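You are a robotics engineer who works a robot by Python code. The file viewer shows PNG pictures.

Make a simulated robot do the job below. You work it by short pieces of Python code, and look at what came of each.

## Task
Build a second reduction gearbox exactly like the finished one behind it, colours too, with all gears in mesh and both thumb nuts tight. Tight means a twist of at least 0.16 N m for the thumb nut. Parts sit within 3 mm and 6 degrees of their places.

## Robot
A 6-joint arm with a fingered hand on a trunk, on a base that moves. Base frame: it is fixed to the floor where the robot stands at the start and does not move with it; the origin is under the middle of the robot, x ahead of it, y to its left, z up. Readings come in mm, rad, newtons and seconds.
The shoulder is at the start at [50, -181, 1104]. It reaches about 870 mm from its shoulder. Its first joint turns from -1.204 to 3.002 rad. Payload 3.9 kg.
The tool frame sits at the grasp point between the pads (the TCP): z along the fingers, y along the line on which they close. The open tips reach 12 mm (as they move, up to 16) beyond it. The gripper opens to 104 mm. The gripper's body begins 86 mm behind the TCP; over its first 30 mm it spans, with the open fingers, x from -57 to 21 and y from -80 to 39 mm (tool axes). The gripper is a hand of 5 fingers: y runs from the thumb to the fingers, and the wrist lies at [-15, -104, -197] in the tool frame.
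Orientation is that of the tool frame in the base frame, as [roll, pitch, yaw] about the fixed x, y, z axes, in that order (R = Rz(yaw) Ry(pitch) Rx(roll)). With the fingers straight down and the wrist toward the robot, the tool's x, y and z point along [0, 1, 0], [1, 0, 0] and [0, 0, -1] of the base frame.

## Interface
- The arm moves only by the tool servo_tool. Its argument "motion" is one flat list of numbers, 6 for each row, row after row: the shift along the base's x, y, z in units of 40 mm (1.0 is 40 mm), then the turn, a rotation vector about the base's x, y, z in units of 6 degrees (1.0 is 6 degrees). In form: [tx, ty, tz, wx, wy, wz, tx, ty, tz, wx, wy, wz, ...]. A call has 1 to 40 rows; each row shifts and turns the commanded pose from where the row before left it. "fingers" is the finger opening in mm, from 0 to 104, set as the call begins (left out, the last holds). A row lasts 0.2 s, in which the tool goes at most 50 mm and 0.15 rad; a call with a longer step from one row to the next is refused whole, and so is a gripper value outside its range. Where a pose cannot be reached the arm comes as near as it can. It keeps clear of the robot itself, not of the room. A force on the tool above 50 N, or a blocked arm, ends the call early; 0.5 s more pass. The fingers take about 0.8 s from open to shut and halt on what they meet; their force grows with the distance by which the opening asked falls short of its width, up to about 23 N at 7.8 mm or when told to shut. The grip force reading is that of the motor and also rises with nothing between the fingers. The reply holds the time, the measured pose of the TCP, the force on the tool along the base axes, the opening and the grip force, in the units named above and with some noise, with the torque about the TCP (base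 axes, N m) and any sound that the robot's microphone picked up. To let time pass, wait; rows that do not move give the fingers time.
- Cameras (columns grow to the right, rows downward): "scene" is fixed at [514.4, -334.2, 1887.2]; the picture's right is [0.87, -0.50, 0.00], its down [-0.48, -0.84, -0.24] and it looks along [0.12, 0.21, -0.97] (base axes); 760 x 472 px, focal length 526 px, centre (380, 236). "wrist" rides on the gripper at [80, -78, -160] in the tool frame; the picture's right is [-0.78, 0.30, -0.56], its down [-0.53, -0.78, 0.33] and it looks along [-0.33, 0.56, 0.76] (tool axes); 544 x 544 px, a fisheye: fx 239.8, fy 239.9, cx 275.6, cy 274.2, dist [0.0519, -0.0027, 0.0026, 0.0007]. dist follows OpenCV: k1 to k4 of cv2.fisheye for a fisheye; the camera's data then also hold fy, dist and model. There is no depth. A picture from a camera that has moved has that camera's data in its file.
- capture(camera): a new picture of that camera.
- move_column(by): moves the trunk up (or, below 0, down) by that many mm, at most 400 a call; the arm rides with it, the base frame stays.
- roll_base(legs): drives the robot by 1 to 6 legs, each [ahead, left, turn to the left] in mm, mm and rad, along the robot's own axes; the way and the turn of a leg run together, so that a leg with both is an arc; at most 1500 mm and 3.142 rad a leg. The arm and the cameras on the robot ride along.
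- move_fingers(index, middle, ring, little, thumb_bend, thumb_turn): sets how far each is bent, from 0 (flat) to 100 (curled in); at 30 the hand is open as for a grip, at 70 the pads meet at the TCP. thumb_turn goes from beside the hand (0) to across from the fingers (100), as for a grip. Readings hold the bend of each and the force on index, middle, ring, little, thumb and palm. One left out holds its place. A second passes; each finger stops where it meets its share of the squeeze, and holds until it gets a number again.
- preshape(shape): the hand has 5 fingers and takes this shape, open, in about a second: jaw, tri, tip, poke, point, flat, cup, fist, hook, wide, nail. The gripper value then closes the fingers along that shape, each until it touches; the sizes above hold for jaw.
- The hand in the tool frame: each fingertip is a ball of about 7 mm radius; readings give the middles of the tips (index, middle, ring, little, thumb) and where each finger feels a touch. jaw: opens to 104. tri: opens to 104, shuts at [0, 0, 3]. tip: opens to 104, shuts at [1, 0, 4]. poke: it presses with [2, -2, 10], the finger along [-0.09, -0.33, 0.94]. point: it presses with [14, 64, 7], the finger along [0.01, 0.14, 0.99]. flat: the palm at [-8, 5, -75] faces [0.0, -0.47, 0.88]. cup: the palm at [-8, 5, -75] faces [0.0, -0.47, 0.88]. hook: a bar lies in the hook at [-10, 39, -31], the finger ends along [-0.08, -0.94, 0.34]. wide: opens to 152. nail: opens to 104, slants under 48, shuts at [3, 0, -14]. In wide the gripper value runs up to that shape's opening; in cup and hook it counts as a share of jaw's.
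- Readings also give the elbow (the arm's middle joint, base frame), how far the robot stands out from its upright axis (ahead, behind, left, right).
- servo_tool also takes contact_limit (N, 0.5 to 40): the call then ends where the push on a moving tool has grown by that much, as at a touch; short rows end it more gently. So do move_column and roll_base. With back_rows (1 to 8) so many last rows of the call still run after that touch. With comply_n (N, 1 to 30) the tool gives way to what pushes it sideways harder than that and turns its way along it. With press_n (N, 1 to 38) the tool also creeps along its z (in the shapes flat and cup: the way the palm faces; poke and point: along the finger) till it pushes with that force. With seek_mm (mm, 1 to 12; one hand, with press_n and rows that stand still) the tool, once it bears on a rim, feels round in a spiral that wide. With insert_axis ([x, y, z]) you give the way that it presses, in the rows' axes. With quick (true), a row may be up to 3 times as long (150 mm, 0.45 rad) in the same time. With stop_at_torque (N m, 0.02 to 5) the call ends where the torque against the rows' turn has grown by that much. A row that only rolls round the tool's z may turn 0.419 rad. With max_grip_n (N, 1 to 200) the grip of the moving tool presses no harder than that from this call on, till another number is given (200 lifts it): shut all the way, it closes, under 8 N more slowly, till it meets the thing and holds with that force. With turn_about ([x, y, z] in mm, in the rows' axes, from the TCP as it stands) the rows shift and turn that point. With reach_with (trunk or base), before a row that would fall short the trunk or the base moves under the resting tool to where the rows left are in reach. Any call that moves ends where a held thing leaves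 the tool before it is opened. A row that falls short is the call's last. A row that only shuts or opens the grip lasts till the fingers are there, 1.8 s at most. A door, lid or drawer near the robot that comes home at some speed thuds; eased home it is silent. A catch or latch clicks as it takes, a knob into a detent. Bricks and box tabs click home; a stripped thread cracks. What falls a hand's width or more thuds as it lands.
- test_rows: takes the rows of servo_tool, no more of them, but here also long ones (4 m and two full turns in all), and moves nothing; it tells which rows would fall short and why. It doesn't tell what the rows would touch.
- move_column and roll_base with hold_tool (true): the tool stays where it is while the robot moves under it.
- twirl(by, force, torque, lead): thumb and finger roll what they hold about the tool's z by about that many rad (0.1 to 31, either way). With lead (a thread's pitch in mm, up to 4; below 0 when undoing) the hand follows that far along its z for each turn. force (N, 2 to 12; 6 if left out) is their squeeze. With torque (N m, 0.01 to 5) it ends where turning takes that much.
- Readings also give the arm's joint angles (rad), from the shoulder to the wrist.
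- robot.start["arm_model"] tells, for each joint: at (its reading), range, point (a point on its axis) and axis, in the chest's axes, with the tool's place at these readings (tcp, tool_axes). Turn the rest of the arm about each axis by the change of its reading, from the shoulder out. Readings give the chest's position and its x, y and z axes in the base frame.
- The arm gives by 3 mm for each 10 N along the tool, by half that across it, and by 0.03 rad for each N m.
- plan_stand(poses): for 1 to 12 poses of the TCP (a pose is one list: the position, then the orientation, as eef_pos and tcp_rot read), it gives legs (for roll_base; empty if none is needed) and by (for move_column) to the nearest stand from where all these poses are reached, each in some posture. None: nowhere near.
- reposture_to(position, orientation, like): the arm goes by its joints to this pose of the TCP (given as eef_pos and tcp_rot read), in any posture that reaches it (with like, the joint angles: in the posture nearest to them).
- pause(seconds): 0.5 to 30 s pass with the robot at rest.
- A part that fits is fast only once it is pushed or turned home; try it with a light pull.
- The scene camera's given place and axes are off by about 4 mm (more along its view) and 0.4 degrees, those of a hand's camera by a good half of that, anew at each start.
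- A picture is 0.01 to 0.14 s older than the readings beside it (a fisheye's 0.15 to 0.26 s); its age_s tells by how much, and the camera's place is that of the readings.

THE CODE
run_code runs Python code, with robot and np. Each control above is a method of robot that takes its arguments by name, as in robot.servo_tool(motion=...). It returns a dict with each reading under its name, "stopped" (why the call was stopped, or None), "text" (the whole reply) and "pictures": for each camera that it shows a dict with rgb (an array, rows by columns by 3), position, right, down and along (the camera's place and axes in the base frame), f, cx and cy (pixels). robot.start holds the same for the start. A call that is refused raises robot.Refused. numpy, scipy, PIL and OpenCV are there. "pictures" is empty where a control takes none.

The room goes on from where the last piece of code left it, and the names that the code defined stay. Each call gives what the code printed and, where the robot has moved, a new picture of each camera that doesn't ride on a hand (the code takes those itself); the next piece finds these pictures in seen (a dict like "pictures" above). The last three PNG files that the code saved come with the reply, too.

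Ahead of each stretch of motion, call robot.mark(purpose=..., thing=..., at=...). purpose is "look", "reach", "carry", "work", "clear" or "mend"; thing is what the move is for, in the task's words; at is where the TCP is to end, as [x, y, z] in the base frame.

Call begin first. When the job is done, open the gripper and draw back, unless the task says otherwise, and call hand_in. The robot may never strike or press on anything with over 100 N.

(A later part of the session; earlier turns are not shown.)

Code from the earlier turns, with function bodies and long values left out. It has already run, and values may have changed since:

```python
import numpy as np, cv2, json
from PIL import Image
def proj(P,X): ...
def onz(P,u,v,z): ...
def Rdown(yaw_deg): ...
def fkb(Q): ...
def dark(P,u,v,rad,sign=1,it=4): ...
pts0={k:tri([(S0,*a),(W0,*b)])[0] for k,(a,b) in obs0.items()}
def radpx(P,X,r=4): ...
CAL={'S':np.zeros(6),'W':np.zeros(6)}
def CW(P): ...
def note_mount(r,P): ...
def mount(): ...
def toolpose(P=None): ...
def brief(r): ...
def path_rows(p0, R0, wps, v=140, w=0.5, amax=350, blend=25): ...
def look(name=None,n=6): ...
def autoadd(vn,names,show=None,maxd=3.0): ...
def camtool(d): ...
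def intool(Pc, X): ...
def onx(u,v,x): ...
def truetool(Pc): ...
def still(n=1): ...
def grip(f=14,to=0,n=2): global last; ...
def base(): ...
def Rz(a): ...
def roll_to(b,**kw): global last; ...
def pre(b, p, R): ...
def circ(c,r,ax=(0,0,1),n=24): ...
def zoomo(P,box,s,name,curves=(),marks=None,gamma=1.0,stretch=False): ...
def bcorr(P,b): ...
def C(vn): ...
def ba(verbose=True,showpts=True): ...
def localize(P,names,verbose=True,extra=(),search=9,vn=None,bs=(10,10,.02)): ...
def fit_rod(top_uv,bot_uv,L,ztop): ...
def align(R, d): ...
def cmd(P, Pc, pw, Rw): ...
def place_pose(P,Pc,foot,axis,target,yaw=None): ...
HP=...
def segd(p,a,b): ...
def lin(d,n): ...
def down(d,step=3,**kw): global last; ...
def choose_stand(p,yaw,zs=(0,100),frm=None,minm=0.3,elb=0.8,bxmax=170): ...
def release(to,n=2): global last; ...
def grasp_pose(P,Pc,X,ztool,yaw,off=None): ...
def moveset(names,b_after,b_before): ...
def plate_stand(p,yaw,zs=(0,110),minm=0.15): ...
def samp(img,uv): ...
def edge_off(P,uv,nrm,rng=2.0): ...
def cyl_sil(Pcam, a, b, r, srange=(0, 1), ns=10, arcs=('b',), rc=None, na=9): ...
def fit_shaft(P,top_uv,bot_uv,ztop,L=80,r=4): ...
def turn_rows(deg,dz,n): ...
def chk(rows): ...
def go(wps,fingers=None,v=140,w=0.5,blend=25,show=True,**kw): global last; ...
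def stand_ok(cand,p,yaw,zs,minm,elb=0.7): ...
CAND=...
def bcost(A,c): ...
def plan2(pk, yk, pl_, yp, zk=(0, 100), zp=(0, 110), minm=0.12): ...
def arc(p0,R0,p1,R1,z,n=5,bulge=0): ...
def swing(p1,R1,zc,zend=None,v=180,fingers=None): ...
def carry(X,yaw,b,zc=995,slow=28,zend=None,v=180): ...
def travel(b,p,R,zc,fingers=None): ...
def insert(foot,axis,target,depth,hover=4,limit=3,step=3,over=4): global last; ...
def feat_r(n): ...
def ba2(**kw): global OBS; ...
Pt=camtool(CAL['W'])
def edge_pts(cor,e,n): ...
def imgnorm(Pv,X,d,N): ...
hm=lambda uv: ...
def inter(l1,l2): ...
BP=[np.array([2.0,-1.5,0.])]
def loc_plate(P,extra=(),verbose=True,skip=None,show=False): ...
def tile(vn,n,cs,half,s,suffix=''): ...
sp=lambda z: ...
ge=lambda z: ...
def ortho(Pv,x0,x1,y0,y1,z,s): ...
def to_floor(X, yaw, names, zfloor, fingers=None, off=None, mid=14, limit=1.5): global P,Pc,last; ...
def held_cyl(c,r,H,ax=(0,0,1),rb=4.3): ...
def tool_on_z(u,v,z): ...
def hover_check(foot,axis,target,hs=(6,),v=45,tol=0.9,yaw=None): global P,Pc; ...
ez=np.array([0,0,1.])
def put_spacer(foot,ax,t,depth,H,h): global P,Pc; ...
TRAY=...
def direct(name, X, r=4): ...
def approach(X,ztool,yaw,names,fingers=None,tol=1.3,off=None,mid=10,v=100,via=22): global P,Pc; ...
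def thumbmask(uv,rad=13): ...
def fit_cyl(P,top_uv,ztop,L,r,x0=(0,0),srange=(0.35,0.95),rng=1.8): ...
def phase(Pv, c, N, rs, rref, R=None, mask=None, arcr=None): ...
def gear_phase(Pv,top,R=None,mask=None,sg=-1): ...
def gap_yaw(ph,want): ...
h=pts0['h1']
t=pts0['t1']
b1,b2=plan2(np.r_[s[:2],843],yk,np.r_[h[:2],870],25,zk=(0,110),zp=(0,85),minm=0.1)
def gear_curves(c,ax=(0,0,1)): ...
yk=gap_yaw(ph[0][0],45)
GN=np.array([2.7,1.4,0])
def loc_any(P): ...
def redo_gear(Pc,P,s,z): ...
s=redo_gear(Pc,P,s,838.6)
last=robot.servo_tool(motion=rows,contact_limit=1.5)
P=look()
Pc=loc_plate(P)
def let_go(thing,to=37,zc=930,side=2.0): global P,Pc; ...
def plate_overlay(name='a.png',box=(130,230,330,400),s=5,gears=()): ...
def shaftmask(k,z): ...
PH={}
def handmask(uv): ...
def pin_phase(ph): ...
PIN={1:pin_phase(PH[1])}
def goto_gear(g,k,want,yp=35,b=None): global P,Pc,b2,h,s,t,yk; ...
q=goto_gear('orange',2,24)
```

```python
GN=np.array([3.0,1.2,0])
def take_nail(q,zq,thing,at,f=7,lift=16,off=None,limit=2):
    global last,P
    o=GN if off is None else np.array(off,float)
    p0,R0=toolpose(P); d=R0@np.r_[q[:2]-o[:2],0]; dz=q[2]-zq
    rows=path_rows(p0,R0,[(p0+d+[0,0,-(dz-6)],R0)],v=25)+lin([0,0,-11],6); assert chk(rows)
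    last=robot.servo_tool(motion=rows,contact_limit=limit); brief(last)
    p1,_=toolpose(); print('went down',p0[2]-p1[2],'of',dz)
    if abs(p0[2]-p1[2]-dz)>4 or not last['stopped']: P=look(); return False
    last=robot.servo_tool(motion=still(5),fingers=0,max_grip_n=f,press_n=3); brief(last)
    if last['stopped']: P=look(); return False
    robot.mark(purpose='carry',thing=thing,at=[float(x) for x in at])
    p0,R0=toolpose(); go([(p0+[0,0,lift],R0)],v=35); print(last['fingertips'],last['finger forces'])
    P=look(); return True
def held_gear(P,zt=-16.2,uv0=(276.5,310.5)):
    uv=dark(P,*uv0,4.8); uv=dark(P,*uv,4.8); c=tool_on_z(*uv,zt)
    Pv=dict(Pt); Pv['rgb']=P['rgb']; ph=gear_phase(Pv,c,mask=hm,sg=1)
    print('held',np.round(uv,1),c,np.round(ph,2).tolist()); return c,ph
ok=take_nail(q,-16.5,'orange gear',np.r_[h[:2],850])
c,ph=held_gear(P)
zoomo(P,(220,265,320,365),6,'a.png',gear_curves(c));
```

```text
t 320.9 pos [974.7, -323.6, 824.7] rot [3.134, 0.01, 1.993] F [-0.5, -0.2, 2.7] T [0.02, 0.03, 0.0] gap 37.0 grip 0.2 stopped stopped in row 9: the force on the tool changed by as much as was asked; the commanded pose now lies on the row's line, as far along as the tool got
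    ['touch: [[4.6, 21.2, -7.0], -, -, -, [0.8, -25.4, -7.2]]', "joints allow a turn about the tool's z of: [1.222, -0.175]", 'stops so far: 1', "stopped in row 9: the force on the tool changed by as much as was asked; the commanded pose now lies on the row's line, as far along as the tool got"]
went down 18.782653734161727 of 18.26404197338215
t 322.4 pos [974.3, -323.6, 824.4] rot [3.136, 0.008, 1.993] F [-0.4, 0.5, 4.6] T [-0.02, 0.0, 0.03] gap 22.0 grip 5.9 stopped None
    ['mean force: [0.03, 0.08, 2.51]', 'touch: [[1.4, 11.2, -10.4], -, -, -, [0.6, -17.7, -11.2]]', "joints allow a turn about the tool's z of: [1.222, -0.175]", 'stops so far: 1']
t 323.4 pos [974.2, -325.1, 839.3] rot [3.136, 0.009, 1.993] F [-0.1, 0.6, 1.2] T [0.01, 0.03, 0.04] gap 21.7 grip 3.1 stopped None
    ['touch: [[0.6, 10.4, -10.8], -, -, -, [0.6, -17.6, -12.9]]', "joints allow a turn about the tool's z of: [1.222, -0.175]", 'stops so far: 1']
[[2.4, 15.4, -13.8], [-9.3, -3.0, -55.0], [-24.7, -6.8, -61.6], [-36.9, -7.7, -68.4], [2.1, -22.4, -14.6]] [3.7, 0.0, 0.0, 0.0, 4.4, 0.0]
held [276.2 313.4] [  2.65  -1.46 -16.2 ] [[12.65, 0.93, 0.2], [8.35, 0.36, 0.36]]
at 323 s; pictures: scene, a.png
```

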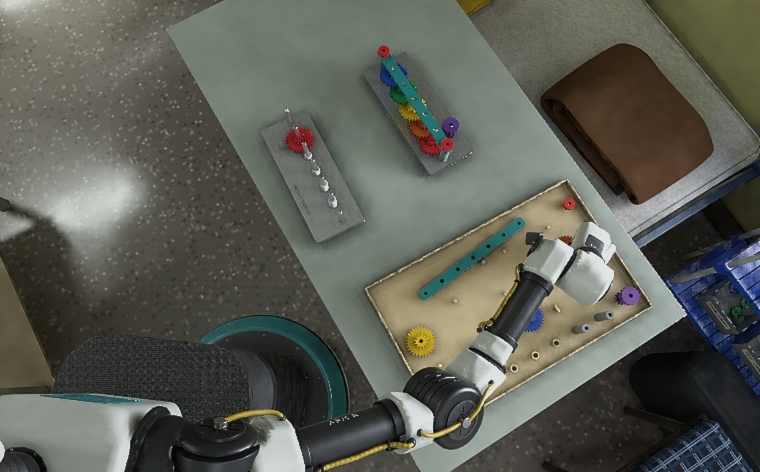

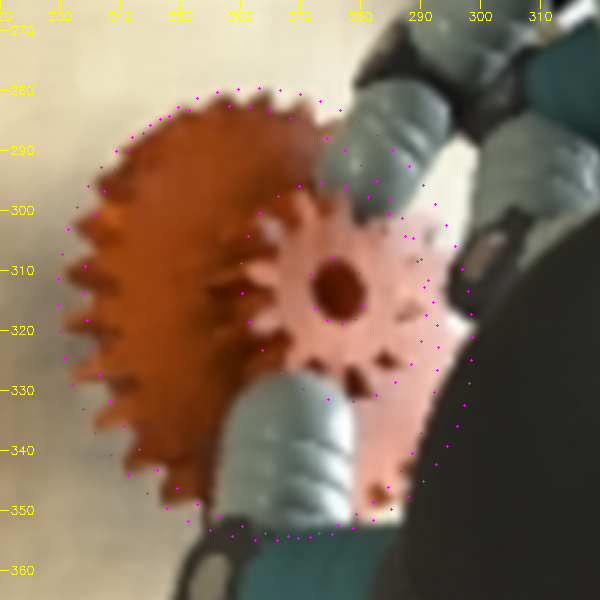

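```python
def facing(Pv,c):
    d=Pv['position']-c; return np.degrees(np.arctan2(d[1],d[0]))
for g,vn in [('orange','W12'),('orange','W10'),('blue','W8'),('blue','W10'),('green','W8'),('red','W8')]:
    Pv=C(vn); X=pts0[g] if g!='red' else np.array([850.7,-305,841.85]); X=onz(Pv,*dark(Pv,*proj(Pv,X)[0],radpx(Pv,X,4)),X[2]); fa=facing(Pv,X)
    print(g,vn,np.round(gear_phase(Pv,X)[1][0],2),[np.round(phase(Pv,X-[0,0,dz],28,(27,28),22.5,arcr=(fa,27))[:2],2).tolist() for dz in (10,17)],'view %.0f'%np.degrees(np.arctan2(np.hypot(*(Pv['position']-X)[:2]),(Pv['position']-X)[2])))
def wheel_in_tool(P,c):
    Pv=dict(Pt); Pv['rgb']=P['rgb']; fa=facing(Pv,c)
    r_=[phase(Pv,c+[0,0,dz],28,(27,28),22.5,arcr=(fa+3,25))[:2] for dz in (10,17)]; print('wheel phase in tool',np.round(r_,2).tolist()); return r_
wheel_in_tool(P,c)
carry(h,35,b2,zc=940,slow=0,v=120)
print(last['fingertips'],last['finger forces'],last['joint angles'])
P=look(); Pc=loc_plate(P); c,ph=held_gear(P,uv0=(276.2,313.4)); wp=wheel_in_tool(P,c)
ph1=gear_phase(Pc,pts0['h1']+[0,0,17.5],mask=shaftmask(1,858)); print(ph1,pin_phase(ph1))
zoomo(P,(160,250,320,380),6,'a.png',gear_curves(c)+[proj(Pc,circ(h,4,n=12)),proj(Pc,circ(pts0['t1'],2.7,n=12)),proj(Pc,circ(pts0['post'],2.7,n=12))]);
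```

```text
orange W12 1.3 [[1.08, 0.89], [6.98, 0.27]] view 33
orange W10 1.27 [[1.05, 0.89], [8.7, 0.23]] view 40
blue W8 6.58 [[6.09, 0.62], [6.14, 0.56]] view 25
blue W10 6.61 [[6.65, 0.69], [6.45, 0.64]] view 17
green W8 3.66 [[3.65, 0.79], [3.77, 0.74]] view 11
red W8 2.47 [[2.02, 0.86], [1.29, 0.17]] view 30
wheel phase in tool [[9.36, 0.6], [8.17, 0.85]]
t 330.2 pos [660.5, 101.0, 939.6] rot [-3.136, 0.002, 2.186] F [-0.3, -0.4, 0.4] T [-0.03, 0.0, 0.03] gap 21.7 grip 3.0 stopped None
    ['touch: [[0.8, 10.4, -10.8], -, -, -, [-0.5, -17.1, -12.6]]', "joints allow a turn about the tool's z of: [1.571, -2.269]", 'stops so far: 1']
t 331.8 pos [611.4, 119.7, 940.0] rot [-3.136, 0.002, 2.184] F [0.7, 0.4, -1.0] T [0.01, 0.02, 0.0] gap 21.7 grip 3.3 stopped None
    ['touch: [[1.6, 10.2, -11.0], -, -, -, [-0.1, -17.7, -12.5]]', 'stops so far: 1']
   base [85.4, -231.9, 0.94] want (85.0, -230.0, 0.94)
[[2.4, 15.4, -13.8], [-9.8, -3.2, -54.6], [-24.7, -6.8, -61.6], [-36.9, -7.7, -68.4], [2.1, -22.4, -14.6]] [3.5, 0.0, 0.0, 0.1, 3.8, 0.1] [0.644, -0.126, 0.0, 1.585, -0.319, -1.573, 0.262]
plate inliers [18, 44, 21, 22] rms 0.12 b [1.4 0.  1.1] d [ 0.2 -0.1 -2.5  1.5  0.4  0.6]
held [276.3 313.6] [  2.45  -1.54 -16.2 ] [[13.52, 0.86, 0.2], [8.98, 0.43, 0.35]]
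wheel phase in tool [[10.03, 0.48], [8.77, 0.84]]
((np.float64(19.071936072095212), np.float64(0.3726883033341632), np.float64(0.6354166666666666)), (np.float64(11.200579435273779), np.float64(0.6166578014211107), np.float64(0.8883928571428571))) 19.47200800670235
at 332 s; pictures: scene, a.png
```

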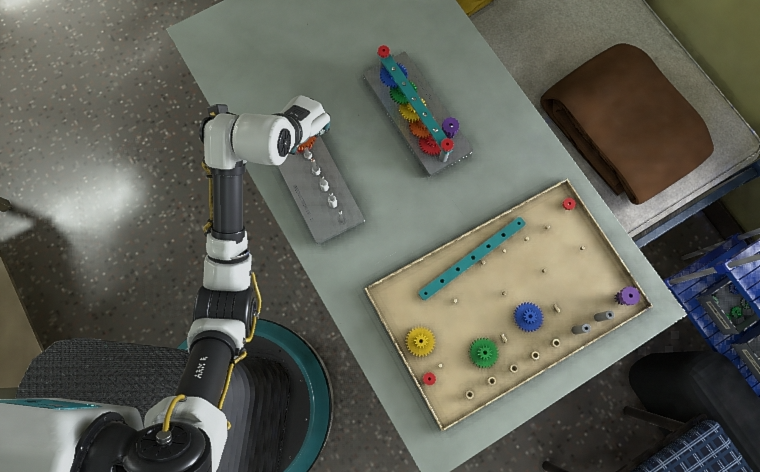

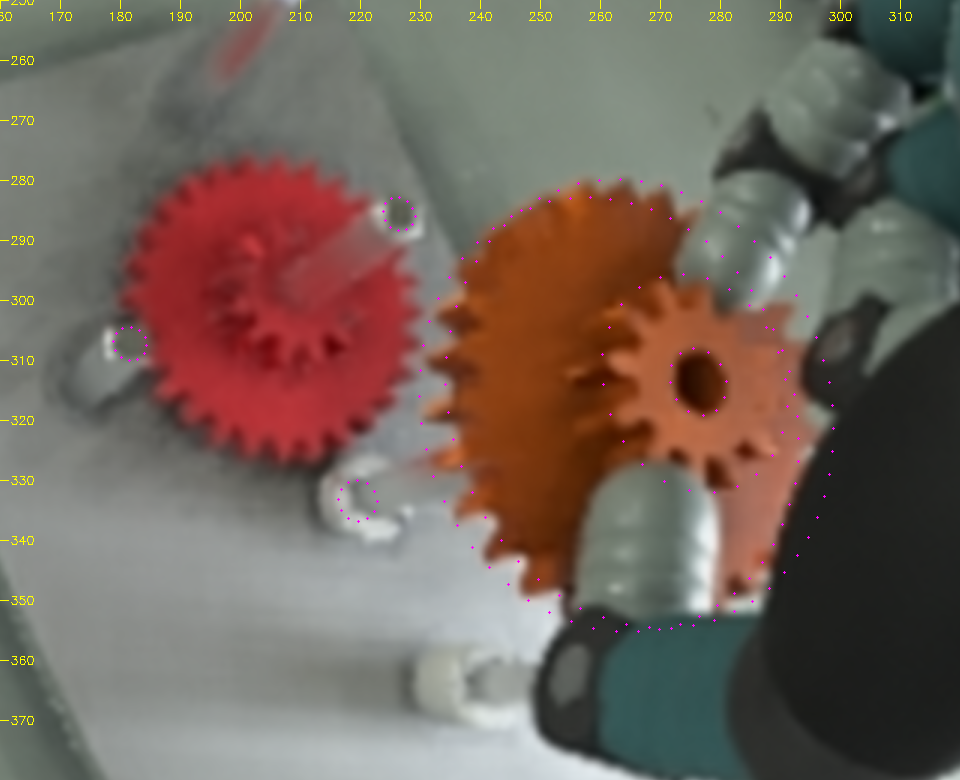

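```python
def mesh_yaw(k,thp,alpha,want):
    d=pts0['h%d'%k]-pts0['h%d'%(k-1)]; phi=np.degrees(np.arctan2(d[1],d[0])); pw=360/28
    thw=phi+180+pw/2-((thp-phi)%30)*12/28; y=thw+alpha-90
    return want+(y-want+pw/2)%pw-pw/2
def reach_to(foot,target,yaw):
    pc,Rw=place_pose(P,Pc,foot,ez,target,yaw); p0,R0=toolpose(P)
    return chk(path_rows(p0,R0,[(np.r_[pc[:2],p0[2]-15],Rw),(pc,Rw)],v=100))
yp=mesh_yaw(2,19.7,9.2,33); print(yp); foot=c+17*ez
if not reach_to(foot,h+[0,0,6],yp): yp+=360/28; print(yp,reach_to(foot,h+[0,0,6],yp))
def put_gear(k,c,yp):
    global P,Pc
    foot=c+17*ez; h=pts0['h%d'%k]; t=pts0['t%d'%k]
    e=hover_check(foot,ez,t,hs=(5,),tol=1.6,yaw=yp)
    pt,Rt=truetool(Pc); print('true yaw',np.degrees(np.arctan2(Rt[1,1],Rt[0,1])))
    c,ph=held_gear(P,uv0=proj(Pt,c)[0]); foot=c+17*ez; wheel_in_tool(P,c)
    o1=zoomo(P,(200,260,320,370),4.5,None,gear_curves(c)+[proj(Pc,circ(t,4,n=12))])
    pc,Rw=place_pose(P,Pc,foot,ez,t+[0,0,2],yp); p0,R0=toolpose(P); seat=65-9*(k-1)
    rows=path_rows(p0,R0,[(pc,Rw)],v=25,w=0.15)+lin([0,0,-6],3)+lin([0,0,-(seat-18)],int(np.ceil((seat-18)/4.5)))+lin([0,0,-17],8); assert chk(rows)
    globals()['last']=robot.servo_tool(motion=rows,contact_limit=2.0); brief(last); print(last['finger forces'])
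    P=look(); Pc=loc_plate(P); pt,Rt=truetool(Pc); e=pt+Rt@foot-h-[0,0,9*(k-1)]; print('foot above seat',e,'true yaw',np.degrees(np.arctan2(Rt[1,1],Rt[0,1])))
    o2=zoomo(P,(200,260,320,370),4.5,None,[proj(Pc,circ(t,2.7,n=12))])
    Image.fromarray(np.hstack([o1,o2])).save('a.png'); return e
e=put_gear(2,c,yp)
```

```text
29.581113137521136
plate inliers [19, 44, 20, 16] rms 0.13 b [ 4.  -2.2  3.7] d [ 0.2 -0.1 -3.3  5.3 -0.5  1.1]
foot-target [ 2.39 -0.97  7.43] axis [   0.     0.2 -100. ]
plate inliers [16, 44, 19, 15] rms 0.11 b [ 2.9 -1.9 -0.6] d [ 0.2 -0.1 -1.9  1.2 -0.5  1.3]
foot-target [ 0.72 -0.39  1.47] axis [  -0.3   -0.2 -100. ]
true yaw 29.241703594205045
held [276.5 313.7] [  2.31  -1.53 -16.2 ] [[13.83, 0.87, 0.2], [9.29, 0.33, 0.35]]
wheel phase in tool [[10.02, 0.39], [9.19, 0.93]]
t 338.2 pos [607.7, 117.7, 852.2] rot [-3.138, 0.001, 2.083] F [0.8, 0.4, -0.9] T [0.01, -0.02, 0.01] gap 22.0 grip 3.7 stopped stopped in row 20: the force on the tool changed by as much as was asked; the commanded pose now lies on the row's line, as far along as the tool got
    ['touch: [[1.0, 10.0, -9.4], -, -, -, [0.0, -16.5, -14.1]]', "joints allow a turn about the tool's z of: [1.571, -2.094]", 'stops so far: 1', "stopped in row 20: the force on the tool changed by as much as was asked; the commanded pose now lies on the row's line, as far along as the tool got"]
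[4.6, 0.0, 0.1, 0.0, 3.0, 0.1]
plate inliers [7, 16, 19, 8] rms 0.24 b [  3.4  -4.4 -16.1] d [-0.1  0.1  0.2 -0.4 -6.9  0.6]
foot above seat [ 1.26 -0.82  1.78] true yaw 28.421648915527847
at 338 s; pictures: scene, a.png
```

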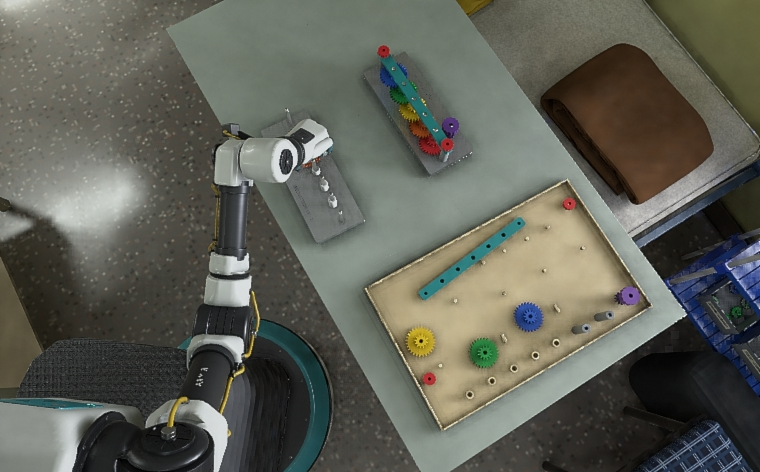

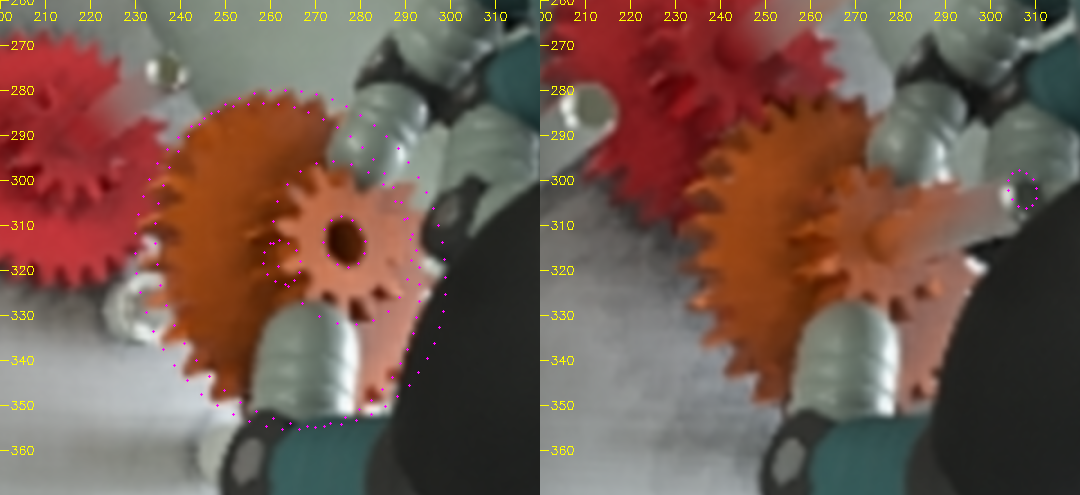

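```python
BP[0]=np.array([2.3,-1.8,0.])
let_go('orange gear')
PH[2]=gear_phase(Pc,pts0['h2']+[0,0,26.5],mask=shaftmask(2,867)); PIN[2]=pin_phase(PH[2]); print(PH[2],PIN)
plate_overlay(box=(170,260,290,380),s=8,gears=[1,2])
```

```text
t 339.7 pos [608.6, 118.8, 852.9] rot [-3.14, -0.001, 2.083] F [0.2, 0.2, 0.6] T [0.01, 0.01, 0.0] gap 37.5 grip 0.1 stopped None
    ['mean force: [0.42, 0.18, -0.31]', "joints allow a turn about the tool's z of: [1.571, -2.094]", 'stops so far: 1']
t 341.3 pos [608.7, 118.4, 930.1] rot [-3.14, -0.001, 2.083] F [-0.5, -0.3, 0.7] T [0.01, -0.02, -0.01] gap 37.5 grip 0.1 stopped None
    ["joints allow a turn about the tool's z of: [1.745, -2.269]", 'stops so far: 1']
plate inliers [18, 42, 21, 28] rms 0.12 b [ 1.2 -2.2  0.3] d [-0.2  0.1  2.6 -0.  -1.3  0.5]
((np.float64(15.93784990738216), np.float64(0.5971229579297044), np.float64(0.671875)), (np.float64(7.794392771030006), np.float64(0.64552868128442), np.float64(0.8950892857142857))) {1: np.float64(19.859458398797255), 2: np.float64(16.065821342458577)}
at 341 s; pictures: scene, a.png
```

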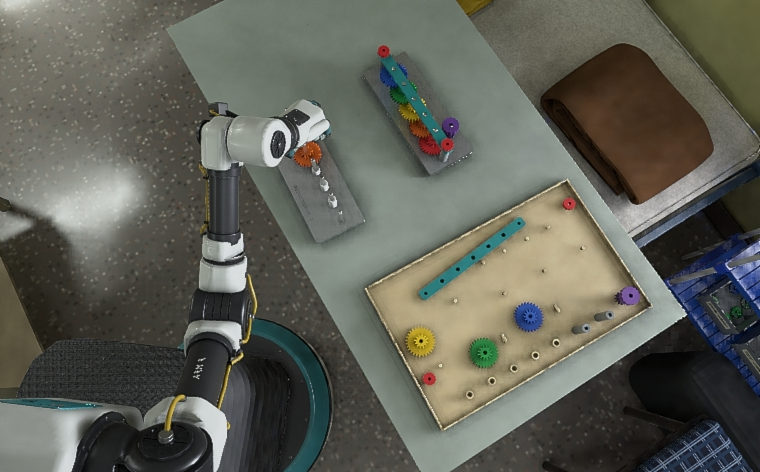

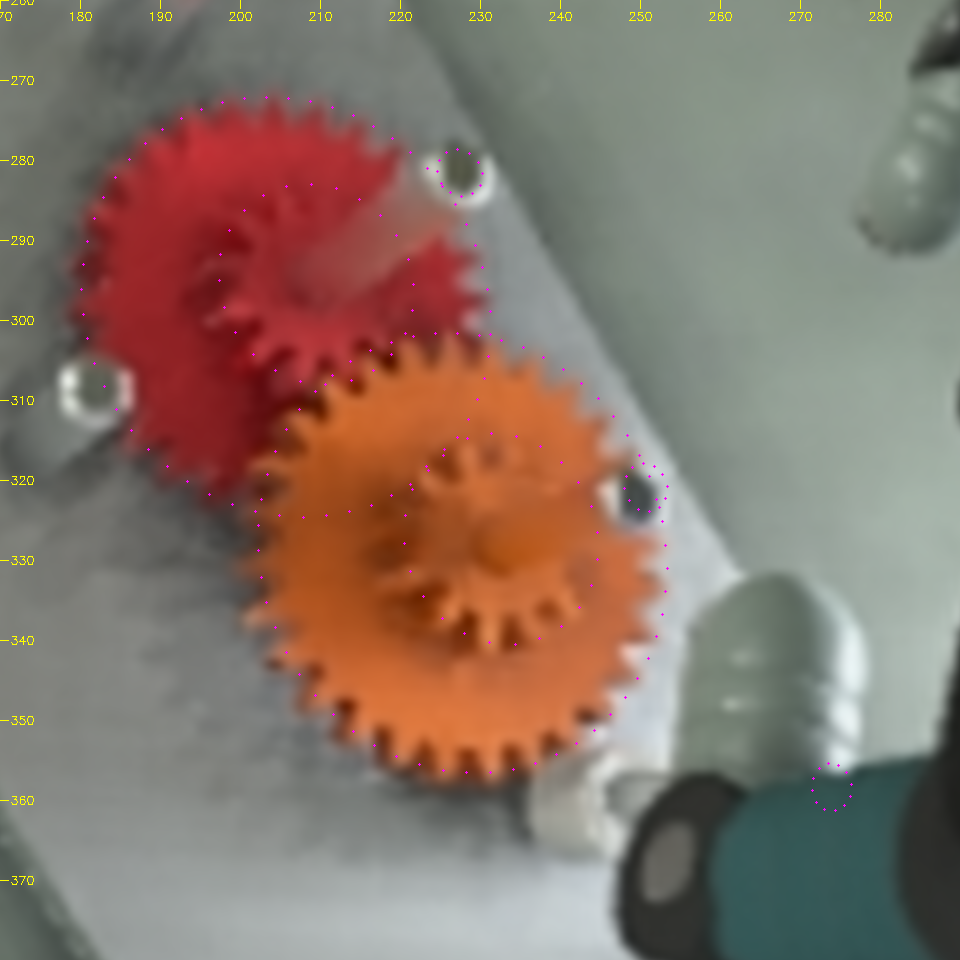

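```python
for nm_,uv,x in [('thumb tip',(265.5,344.5),2.4),('thumb IP',(259,370),2),('IP left',(247,372),2),('IP bottom',(262,385),2),('thumb MP',(298,365),0),('index tip',(284.5,285),2),('index DIP',(295,268),3),('index mid',(304,258),3),('index PIP',(306,243),3),('middle mid',(308,290),-10),('middle DIP',(300,302),-10),('middle PIP',(322,291),-10)]:
    X=onx(*uv,x); print(nm_,X,'mm/px %.2f'%(np.linalg.norm(X-Pt['position'])/240))
for y in (-84,-54,66): plan2(np.r_[pts0['yellow'][:2],822],y,np.r_[pts0['h3'][:2],856],35,zk=(0,120),zp=(0,85),minm=0.1)
```

```text
thumb tip [  2.4  -26.96 -15.61] mm/px 0.72
thumb IP [  2.   -46.15 -17.95] mm/px 0.69
IP left [  2.   -47.71  -1.68] mm/px 0.75
IP bottom [  2.   -56.38 -28.03] mm/px 0.65
thumb MP [  0.   -42.93 -55.44] mm/px 0.57
index tip [  2.    26.68 -12.97] mm/px 0.82
index DIP [  3.    39.67 -22.95] mm/px 0.82
index mid [  3.    46.   -32.22] mm/px 0.81
index PIP [  3.    65.71 -28.23] mm/px 0.88
middle mid [-10.    23.09 -30.3 ] mm/px 0.78
middle DIP [-10.    13.82 -23.92] mm/px 0.78
middle PIP [-10.    16.13 -47.79] mm/px 0.72
pick stand (-40.0, 10.0, 0.38999999999999996) place stand None cost 669
pick stand (0.0, -70.0, 0.5399999999999999) place stand None cost 512
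pick stand (0.0, -310.0, 0.69) place stand (0.0, -310.0, 0.84) cost 595
at 341 s; pictures: none, as the robot has not moved
```

```python
print(onz(C('S2'),22,330,0),onz(C('S2'),45,388,0),onz(C('S2'),45,388,400))
CAND=CAND[CAND[:,0]>=0]
TRAY.remove('orange')
q=goto_gear('yellow',3,-84)
```

```text
[-499.02  397.66    0.  ] [-500.18  172.19    0.  ] [-284.15   64.42  400.  ]
pick yaw -84.02811590890713
pick stand (0.0, 90.0, 0.48999999999999994) place stand None cost 685
t 346.6 pos [826.7, -345.4, 938.3] rot [3.141, 0.004, 0.551] F [-0.1, -0.2, -0.2] T [0.0, -0.01, 0.01] gap 37.5 grip 0.1 stopped None
    ["joints allow a turn about the tool's z of: [0.175, -0.175]", 'stops so far: 1']
t 349.3 pos [612.1, -331.1, 939.1] rot [3.14, 0.004, 0.097] F [-0.2, -0.7, -0.7] T [0.0, 0.0, 0.0] gap 37.5 grip 0.1 stopped None
    ['stops so far: 1']
   base [-1.2, 97.3, 0.485] want (0.0, 90.0, 0.48999999999999994)
loc 10 rms 0.20 b [ 2.8  0.2 -0.9] d [-0.7  0.3  1.4 -3.4  0.7 -2.5] []
[[21.38  0.78  1.  ]
 [ 4.07  0.69  1.  ]]
loc ['yellow', 'green', 'blue', 'br1', 'br2', 'br3', 'pil1'] rms 0.29 b [ 1.1  1.3 -1.4] d [ 0.8 -0.2 -1.5 -1.2  0.2 -1.2] [('br1', [-0.1, 0.5]), ('br2', [0.2, -0.5])]
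bore px off [-0.4  0. ]
[[3.31 2.73 0.58]] [3.75 2.49 0.58]
at 351 s; pictures: scene, a.png
```

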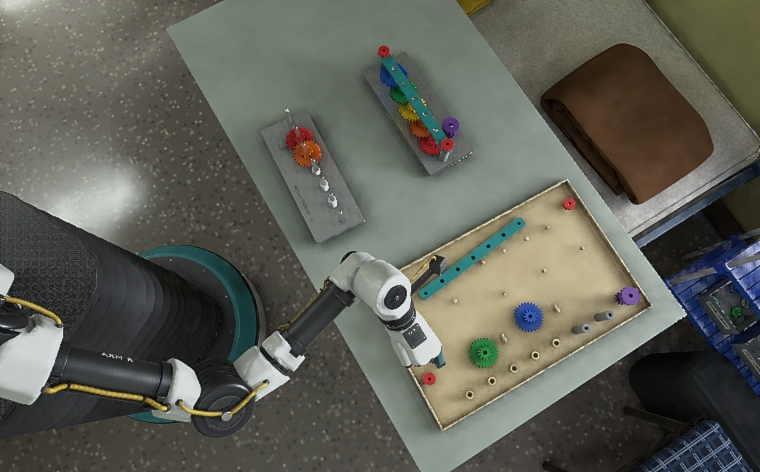

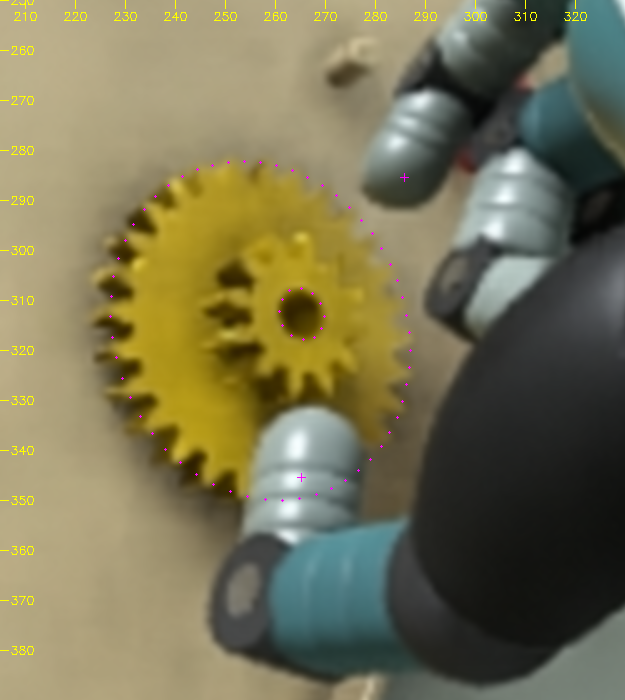

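```python
ok=take_nail(q,-16.5,'yellow gear',np.r_[h[:2],859])
c,ph=held_gear(P,uv0=(276,312)); wheel_in_tool(P,c)
o0=zoomo(P,(220,265,320,365),5,'b.png',gear_curves(c));
assert ok and min(last['finger forces'][0],last['finger forces'][4])>2.5
carry(h,35,b2,zc=940,slow=0,v=120)
print(last['fingertips'],last['finger forces'],last['joint angles'],last.get('touch'))
P=look(); Pc=loc_plate(P); c,ph=held_gear(P,uv0=proj(Pt,c)[0]); wp=wheel_in_tool(P,c)
ph1=gear_phase(Pc,pts0['h2']+[0,0,26.5],mask=shaftmask(2,867)); print(ph1,pin_phase(ph1))
zoomo(P,(160,250,320,380),6,'a.png',gear_curves(c)+[proj(Pc,circ(h,4,n=12)),proj(Pc,circ(pts0['t2'],2.7,n=12)),proj(Pc,circ(pts0['t1'],2.7,n=12))]);
```

```text
t 353.0 pos [614.3, -333.6, 825.2] rot [3.135, 0.0, 0.103] F [0.8, -0.6, 0.8] T [0.0, -0.01, -0.01] gap 37.5 grip 0.0 stopped stopped in row 8: the force on the tool changed by as much as was asked; the commanded pose now lies on the row's line, as far along as the tool got
    ['touch: [[5.3, 22.3, -7.6], -, -, -, -]', "joints allow a turn about the tool's z of: [0.698, -0.873]", 'stops so far: 1', "stopped in row 8: the force on the tool changed by as much as was asked; the commanded pose now lies on the row's line, as far along as the tool got"]
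went down 16.21514163606855 of 17.08397523483214
t 355.3 pos [614.6, -333.6, 825.1] rot [3.134, -0.002, 0.105] F [0.1, 1.8, 3.3] T [0.0, -0.03, 0.01] gap 21.2 grip 6.5 stopped None
    ['mean force: [-0.46, 0.64, 2.99]', 'touch: [[2.4, 13.0, -9.6], -, -, -, [0.4, -15.1, -11.1]]', "joints allow a turn about the tool's z of: [0.698, -0.873]", 'stops so far: 1']
t 356.2 pos [614.6, -334.5, 838.3] rot [3.136, 0.0, 0.106] F [0.4, 0.1, -1.4] T [0.04, -0.02, 0.0] gap 20.7 grip 6.9 stopped None
    ['touch: [[0.7, 13.7, -9.6], -, -, -, [0.9, -14.7, -11.3]]', "joints allow a turn about the tool's z of: [0.873, -0.698]", 'stops so far: 1']
[[2.3, 16.8, -12.6], [-9.7, -3.0, -59.3], [-25.4, -5.0, -65.5], [-37.4, -4.9, -70.7], [2.1, -18.9, -15.5]] [7.7, 0.0, 0.2, 0.0, 10.7, 0.1]
held [277.1 310.2] [  2.79   1.25 -16.2 ] [[14.63, 0.84, 0.14], [1.68, 0.74, 0.36]]
wheel phase in tool [[1.54, 0.91], [1.4, 0.7]]
t 363.4 pos [605.8, 77.5, 939.2] rot [-3.139, 0.0, 2.179] F [-0.2, -0.1, 0.0] T [0.0, -0.01, 0.03] gap 20.3 grip 6.8 stopped None
    ['touch: [[2.2, 13.1, -9.7], -, -, -, [0.8, -14.7, -11.2]]', "joints allow a turn about the tool's z of: [1.745, -1.222]", 'stops so far: 1']
[[2.3, 16.8, -12.6], [-8.9, -1.4, -58.3], [-24.0, -4.0, -66.2], [-37.4, -4.9, -70.7], [1.8, -18.9, -15.0]] [7.2, 0.1, 0.0, 0.0, 9.0, 0.0] [0.463, 0.318, 0.0, 1.899, 0.382, -1.658, 0.007] [[2.2, 13.1, -9.7], None, None, None, [0.8, -14.7, -11.2]]
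plate inliers [15, 43, 20, 21] rms 0.13 b [ 1.6 -3.9 -2.9] d [ 0.1 -0.1 -0.2 -0.5 -0.5  0.1]
held [277.4 310.6] [  2.43   1.12 -16.2 ] [[14.58, 0.87, 0.14], [12.78, 0.37, 0.36]]
wheel phase in tool [[2.86, 0.19], [0.03, 0.8]]
((np.float64(16.433026515291317), np.float64(0.68364861997756), np.float64(0.6510416666666666)), (np.float64(7.764631818195794), np.float64(0.6849325525286206), np.float64(0.890625))) 16.036060389624367
at 363 s; pictures: scene, b.png, a.png
```

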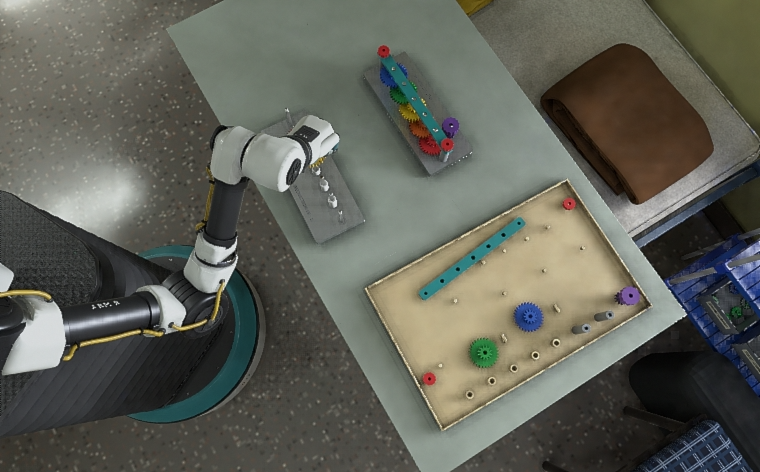

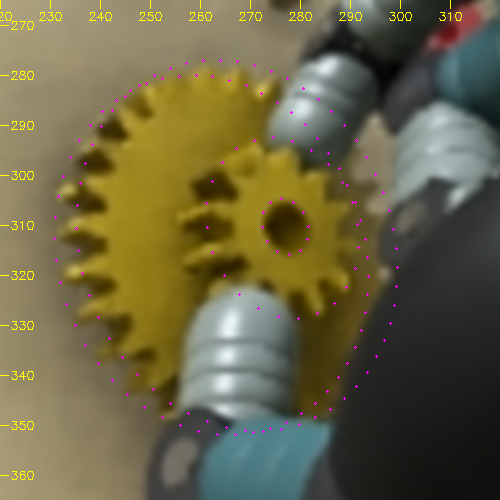

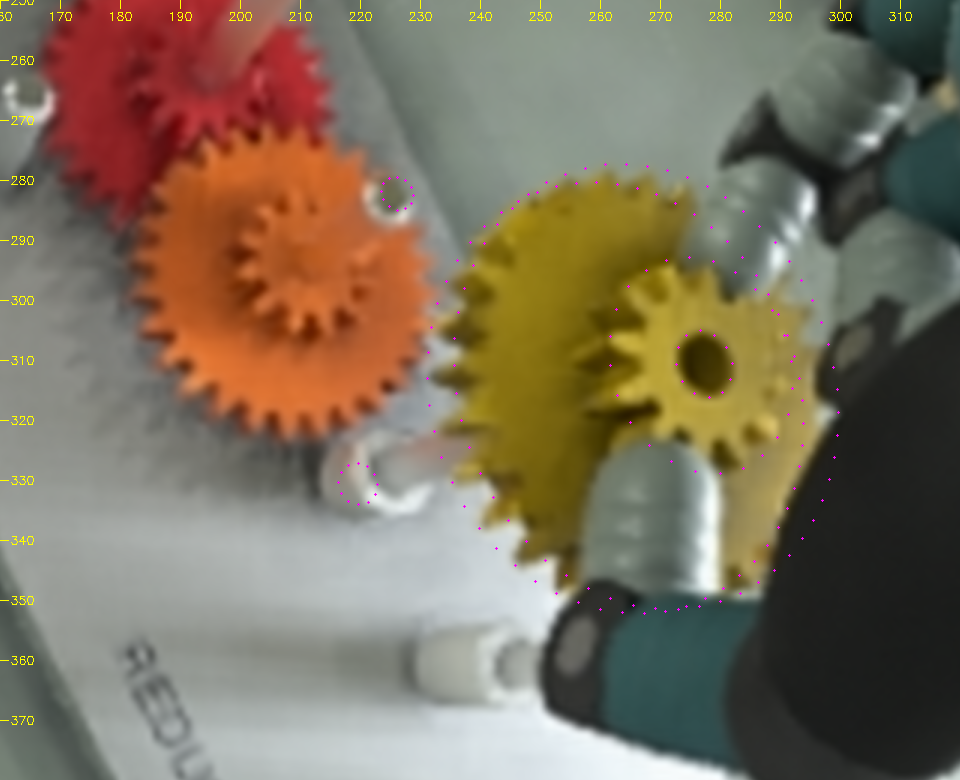

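```python
yp=mesh_yaw(3,16.1,0.4,31); print(yp); foot=c+17*ez
if not reach_to(foot,h+[0,0,15],yp): yp+=360/28; print(yp,reach_to(foot,h+[0,0,15],yp))
e=put_gear(3,c,yp)
```

```text
35.3005018762525
plate inliers [15, 44, 21, 13] rms 0.11 b [ 4.2 -2.4 -0.1] d [ 0.1 -0.1 -3.8  1.4 -0.2  0.9]
foot-target [-0.26  0.33  8.19] axis [   0.1    0.7 -100. ]
true yaw 35.35459913349233
held [277.4 310.6] [  2.44   1.09 -16.2 ] [[14.56, 0.88, 0.14], [0.17, 0.3, 0.36]]
wheel phase in tool [[3.32, 0.24], [0.12, 0.84]]
t 369.0 pos [606.3, 78.1, 859.8] rot [-3.141, 0.005, 2.187] F [-0.2, -0.2, 0.7] T [0.0, -0.02, -0.01] gap 20.8 grip 6.9 stopped stopped in row 20: the force on the tool changed by as much as was asked; the commanded pose now lies on the row's line, as far along as the tool got
    ['touch: [[1.0, 13.0, -9.5], -, -, -, [1.3, -15.6, -10.9]]', "joints allow a turn about the tool's z of: [2.094, -1.571]", 'stops so far: 1', "stopped in row 20: the force on the tool changed by as much as was asked; the commanded pose now lies on the row's line, as far along as the tool got"]
[7.7, 0.1, 0.0, 0.0, 9.8, 0.1]
plate inliers [6, 15, 15, 8] rms 0.23 b [ 5.3  2.3 -6.7] d [ -0.2   0.1   2.1 -29.1  -0.1  -0.1]
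foot above seat [ 3.22  0.26 -2.48] true yaw 34.06940210287498
at 369 s; pictures: scene, a.png
```

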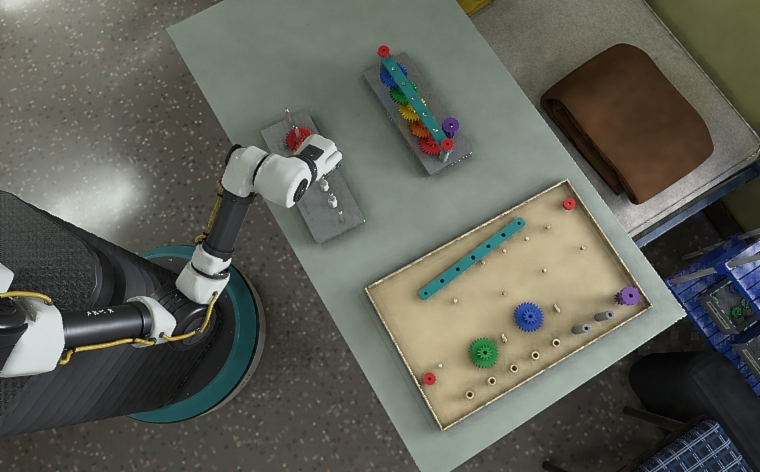

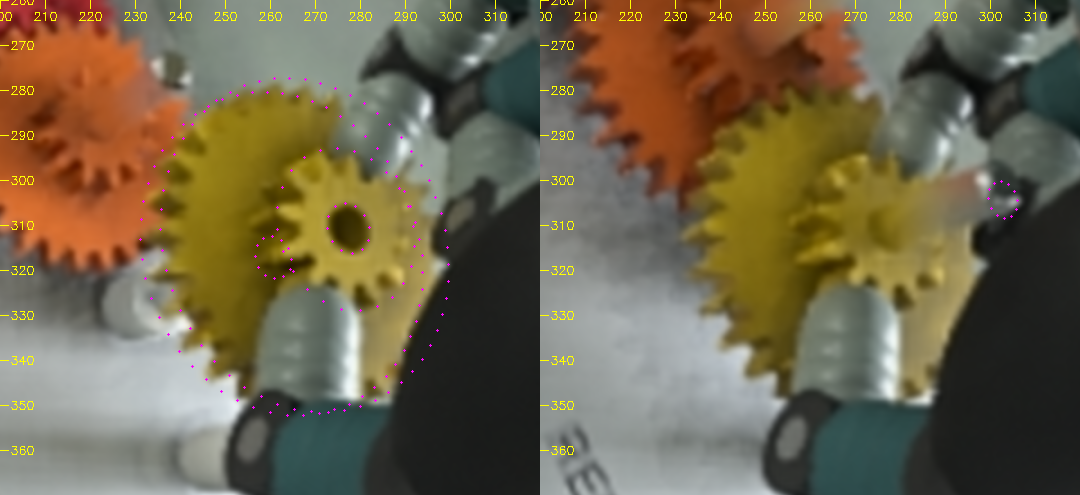

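```python
BP[0]=np.array([2.3,-1.8,0.])
let_go('yellow gear')
PH[3]=gear_phase(Pc,pts0['h3']+[0,0,35.5],mask=shaftmask(3,876)); PIN[3]=pin_phase(PH[3]); print(PH[3],PIN)
plate_overlay('b.png',box=(150,230,290,380),s=6,gears=[1,2,3])
TRAY.remove('yellow')
print(gear_phase(C('S2'),pts0['green']))
for y in (-29,1,31): plan2(np.r_[pts0['green'][:2],822],y,np.r_[pts0['h4'][:2],865],35,zk=(0,120),zp=(0,76),minm=0.1)
```

```text
t 370.5 pos [605.4, 77.2, 860.5] rot [-3.14, 0.007, 2.188] F [-0.5, -0.1, 0.3] T [-0.01, -0.01, -0.02] gap 37.9 grip 0.0 stopped None
    ['mean force: [0.05, 0.31, 0.13]', "joints allow a turn about the tool's z of: [2.094, -1.571]", 'stops so far: 1']
t 371.8 pos [605.4, 75.8, 930.7] rot [3.141, 0.007, 2.188] F [-0.2, 0.6, -0.4] T [0.0, -0.03, 0.01] gap 37.3 grip 0.1 stopped None
    ["joints allow a turn about the tool's z of: [1.745, -1.222]", 'stops so far: 1']
plate inliers [17, 44, 20, 17] rms 0.12 b [-0.4 -3.4 -0.5] d [-0.1  0.1  4.2  2.   0.1  1.3]
((np.float64(21.52333697652825), np.float64(0.6649286605312735), np.float64(0.6822916666666666)), (np.float64(8.277805128974142), np.float64(0.6470608278368019), np.float64(0.7745535714285714))) {1: np.float64(19.859458398797255), 2: np.float64(16.065821342458577), 3: np.float64(20.834947986117)}
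((np.float64(16.44888911043519), np.float64(0.6846979978255388), np.float64(1.0)), (np.float64(3.990388313144738), np.float64(0.3039111844836744), np.float64(1.0)))
pick stand (0.0, 70.0, 0.48999999999999994) place stand None cost 179
pick stand (34.0, 70.0, 0.38999999999999996) place stand None cost 237
pick stand (51.0, 10.0, 0.38999999999999996) place stand None cost 294
at 372 s; pictures: scene, b.png
```

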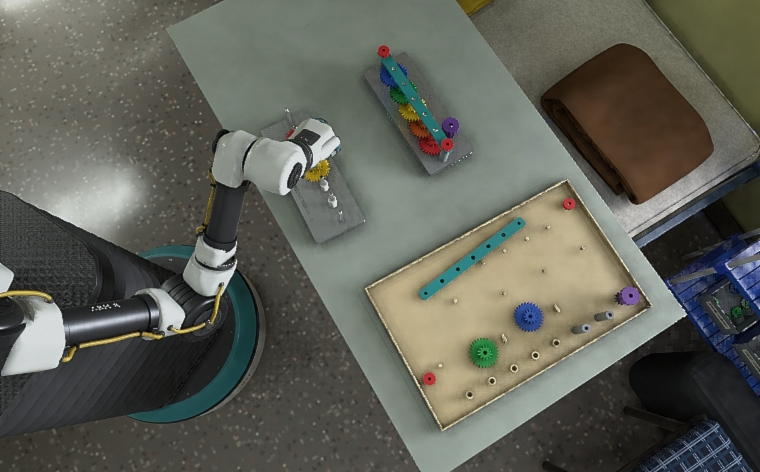

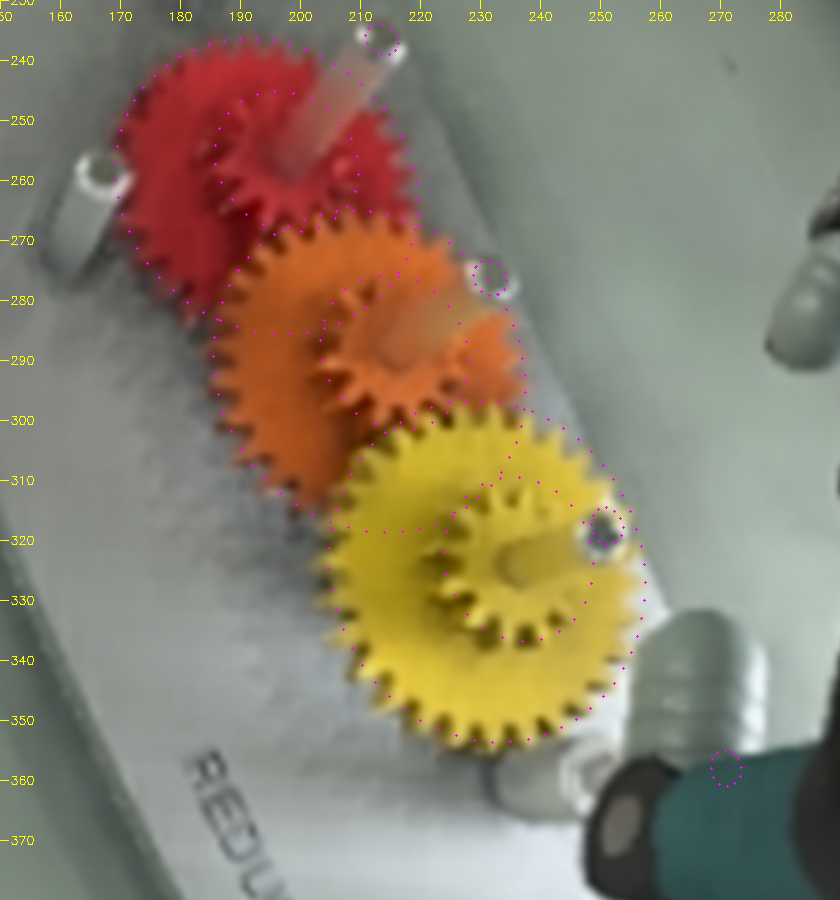

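```python
def can_reach(p,yaw,zc=940):
    p0,R0=toolpose()
    for bulge in (0,25,-25,50):
        wps=[(np.r_[p0[:2],max(zc,p0[2]+1)],R0)]+arc(p0,R0,np.array(p),Rdown(yaw),zc,bulge=bulge)+[(np.array(p,float),Rdown(yaw))]
        if robot.test_rows(motion=path_rows(p0,R0,wps,v=180))['text'].startswith('every row'): return True
    return False
_plan2=plan2
def plan2(pk,yk,pl_,yp,zk=(0,100),zp=(0,110),minm=0.12):
    c=base()
    far=np.array(pk,float); d=far[:2]-c[:2]; far[:2]+=8*d/np.linalg.norm(d); far[2]-=4
    okp=stand_ok(c,pl_,yp,zp,minm)[0][0]; el=stand_ok(c,pk,yk,zk[:1],minm)[3][0]
    if okp and (el[2]>975 or el[0]<400) and can_reach(far,yk): print('stay'); return None,None
    return _plan2(pk,yk,pl_,yp,zk,zp,minm)
q=goto_gear('green',4,-29); print(last['joint angles'])
```

```text
pick yaw -28.55111088956481
pick stand (0.0, 70.0, 0.48999999999999994) place stand None cost 179
t 376.6 pos [712.4, -388.4, 938.5] rot [-3.136, 0.0, 1.068] F [1.3, 0.1, -0.6] T [-0.02, 0.04, 0.05] gap 37.8 grip 0.0 stopped None
    ["joints allow a turn about the tool's z of: [0.873, -0.698]", 'stops so far: 1']
t 378.0 pos [717.0, -412.1, 937.0] rot [-3.135, 0.003, 1.073] F [0.0, 0.4, -0.3] T [0.0, 0.01, -0.01] gap 37.8 grip 0.0 stopped None
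    ['stops so far: 1']
   base [-0.7, 69.0, 0.492] want (0.0, 70.0, 0.48999999999999994)
loc 14 rms 0.16 b [-1.2  1.4  1.7] d [ 0.5 -0.2 -0.8  0.7 -1.1  0.8] [('br1', [-0.7, 0.1])]
[[16.07  0.79  1.  ]
 [ 3.37  0.71  1.  ]]
loc 13 rms 0.28 b [-0.2  0.3 -0.4] d [-0.5  0.2  1.4  0.5 -0.3  2.2] [('br1', [-0.8, 0.1]), ('pil1', [0.7, -0.7])]
bore px off [ 0.3 -0. ]
[[ 2.7   1.52 -1.04]] [ 2.62  1.61 -1.04]
[0.394, 0.956, 0.0, 0.885, 0.536, -0.927, 0.572]
at 380 s; pictures: scene, a.png
```

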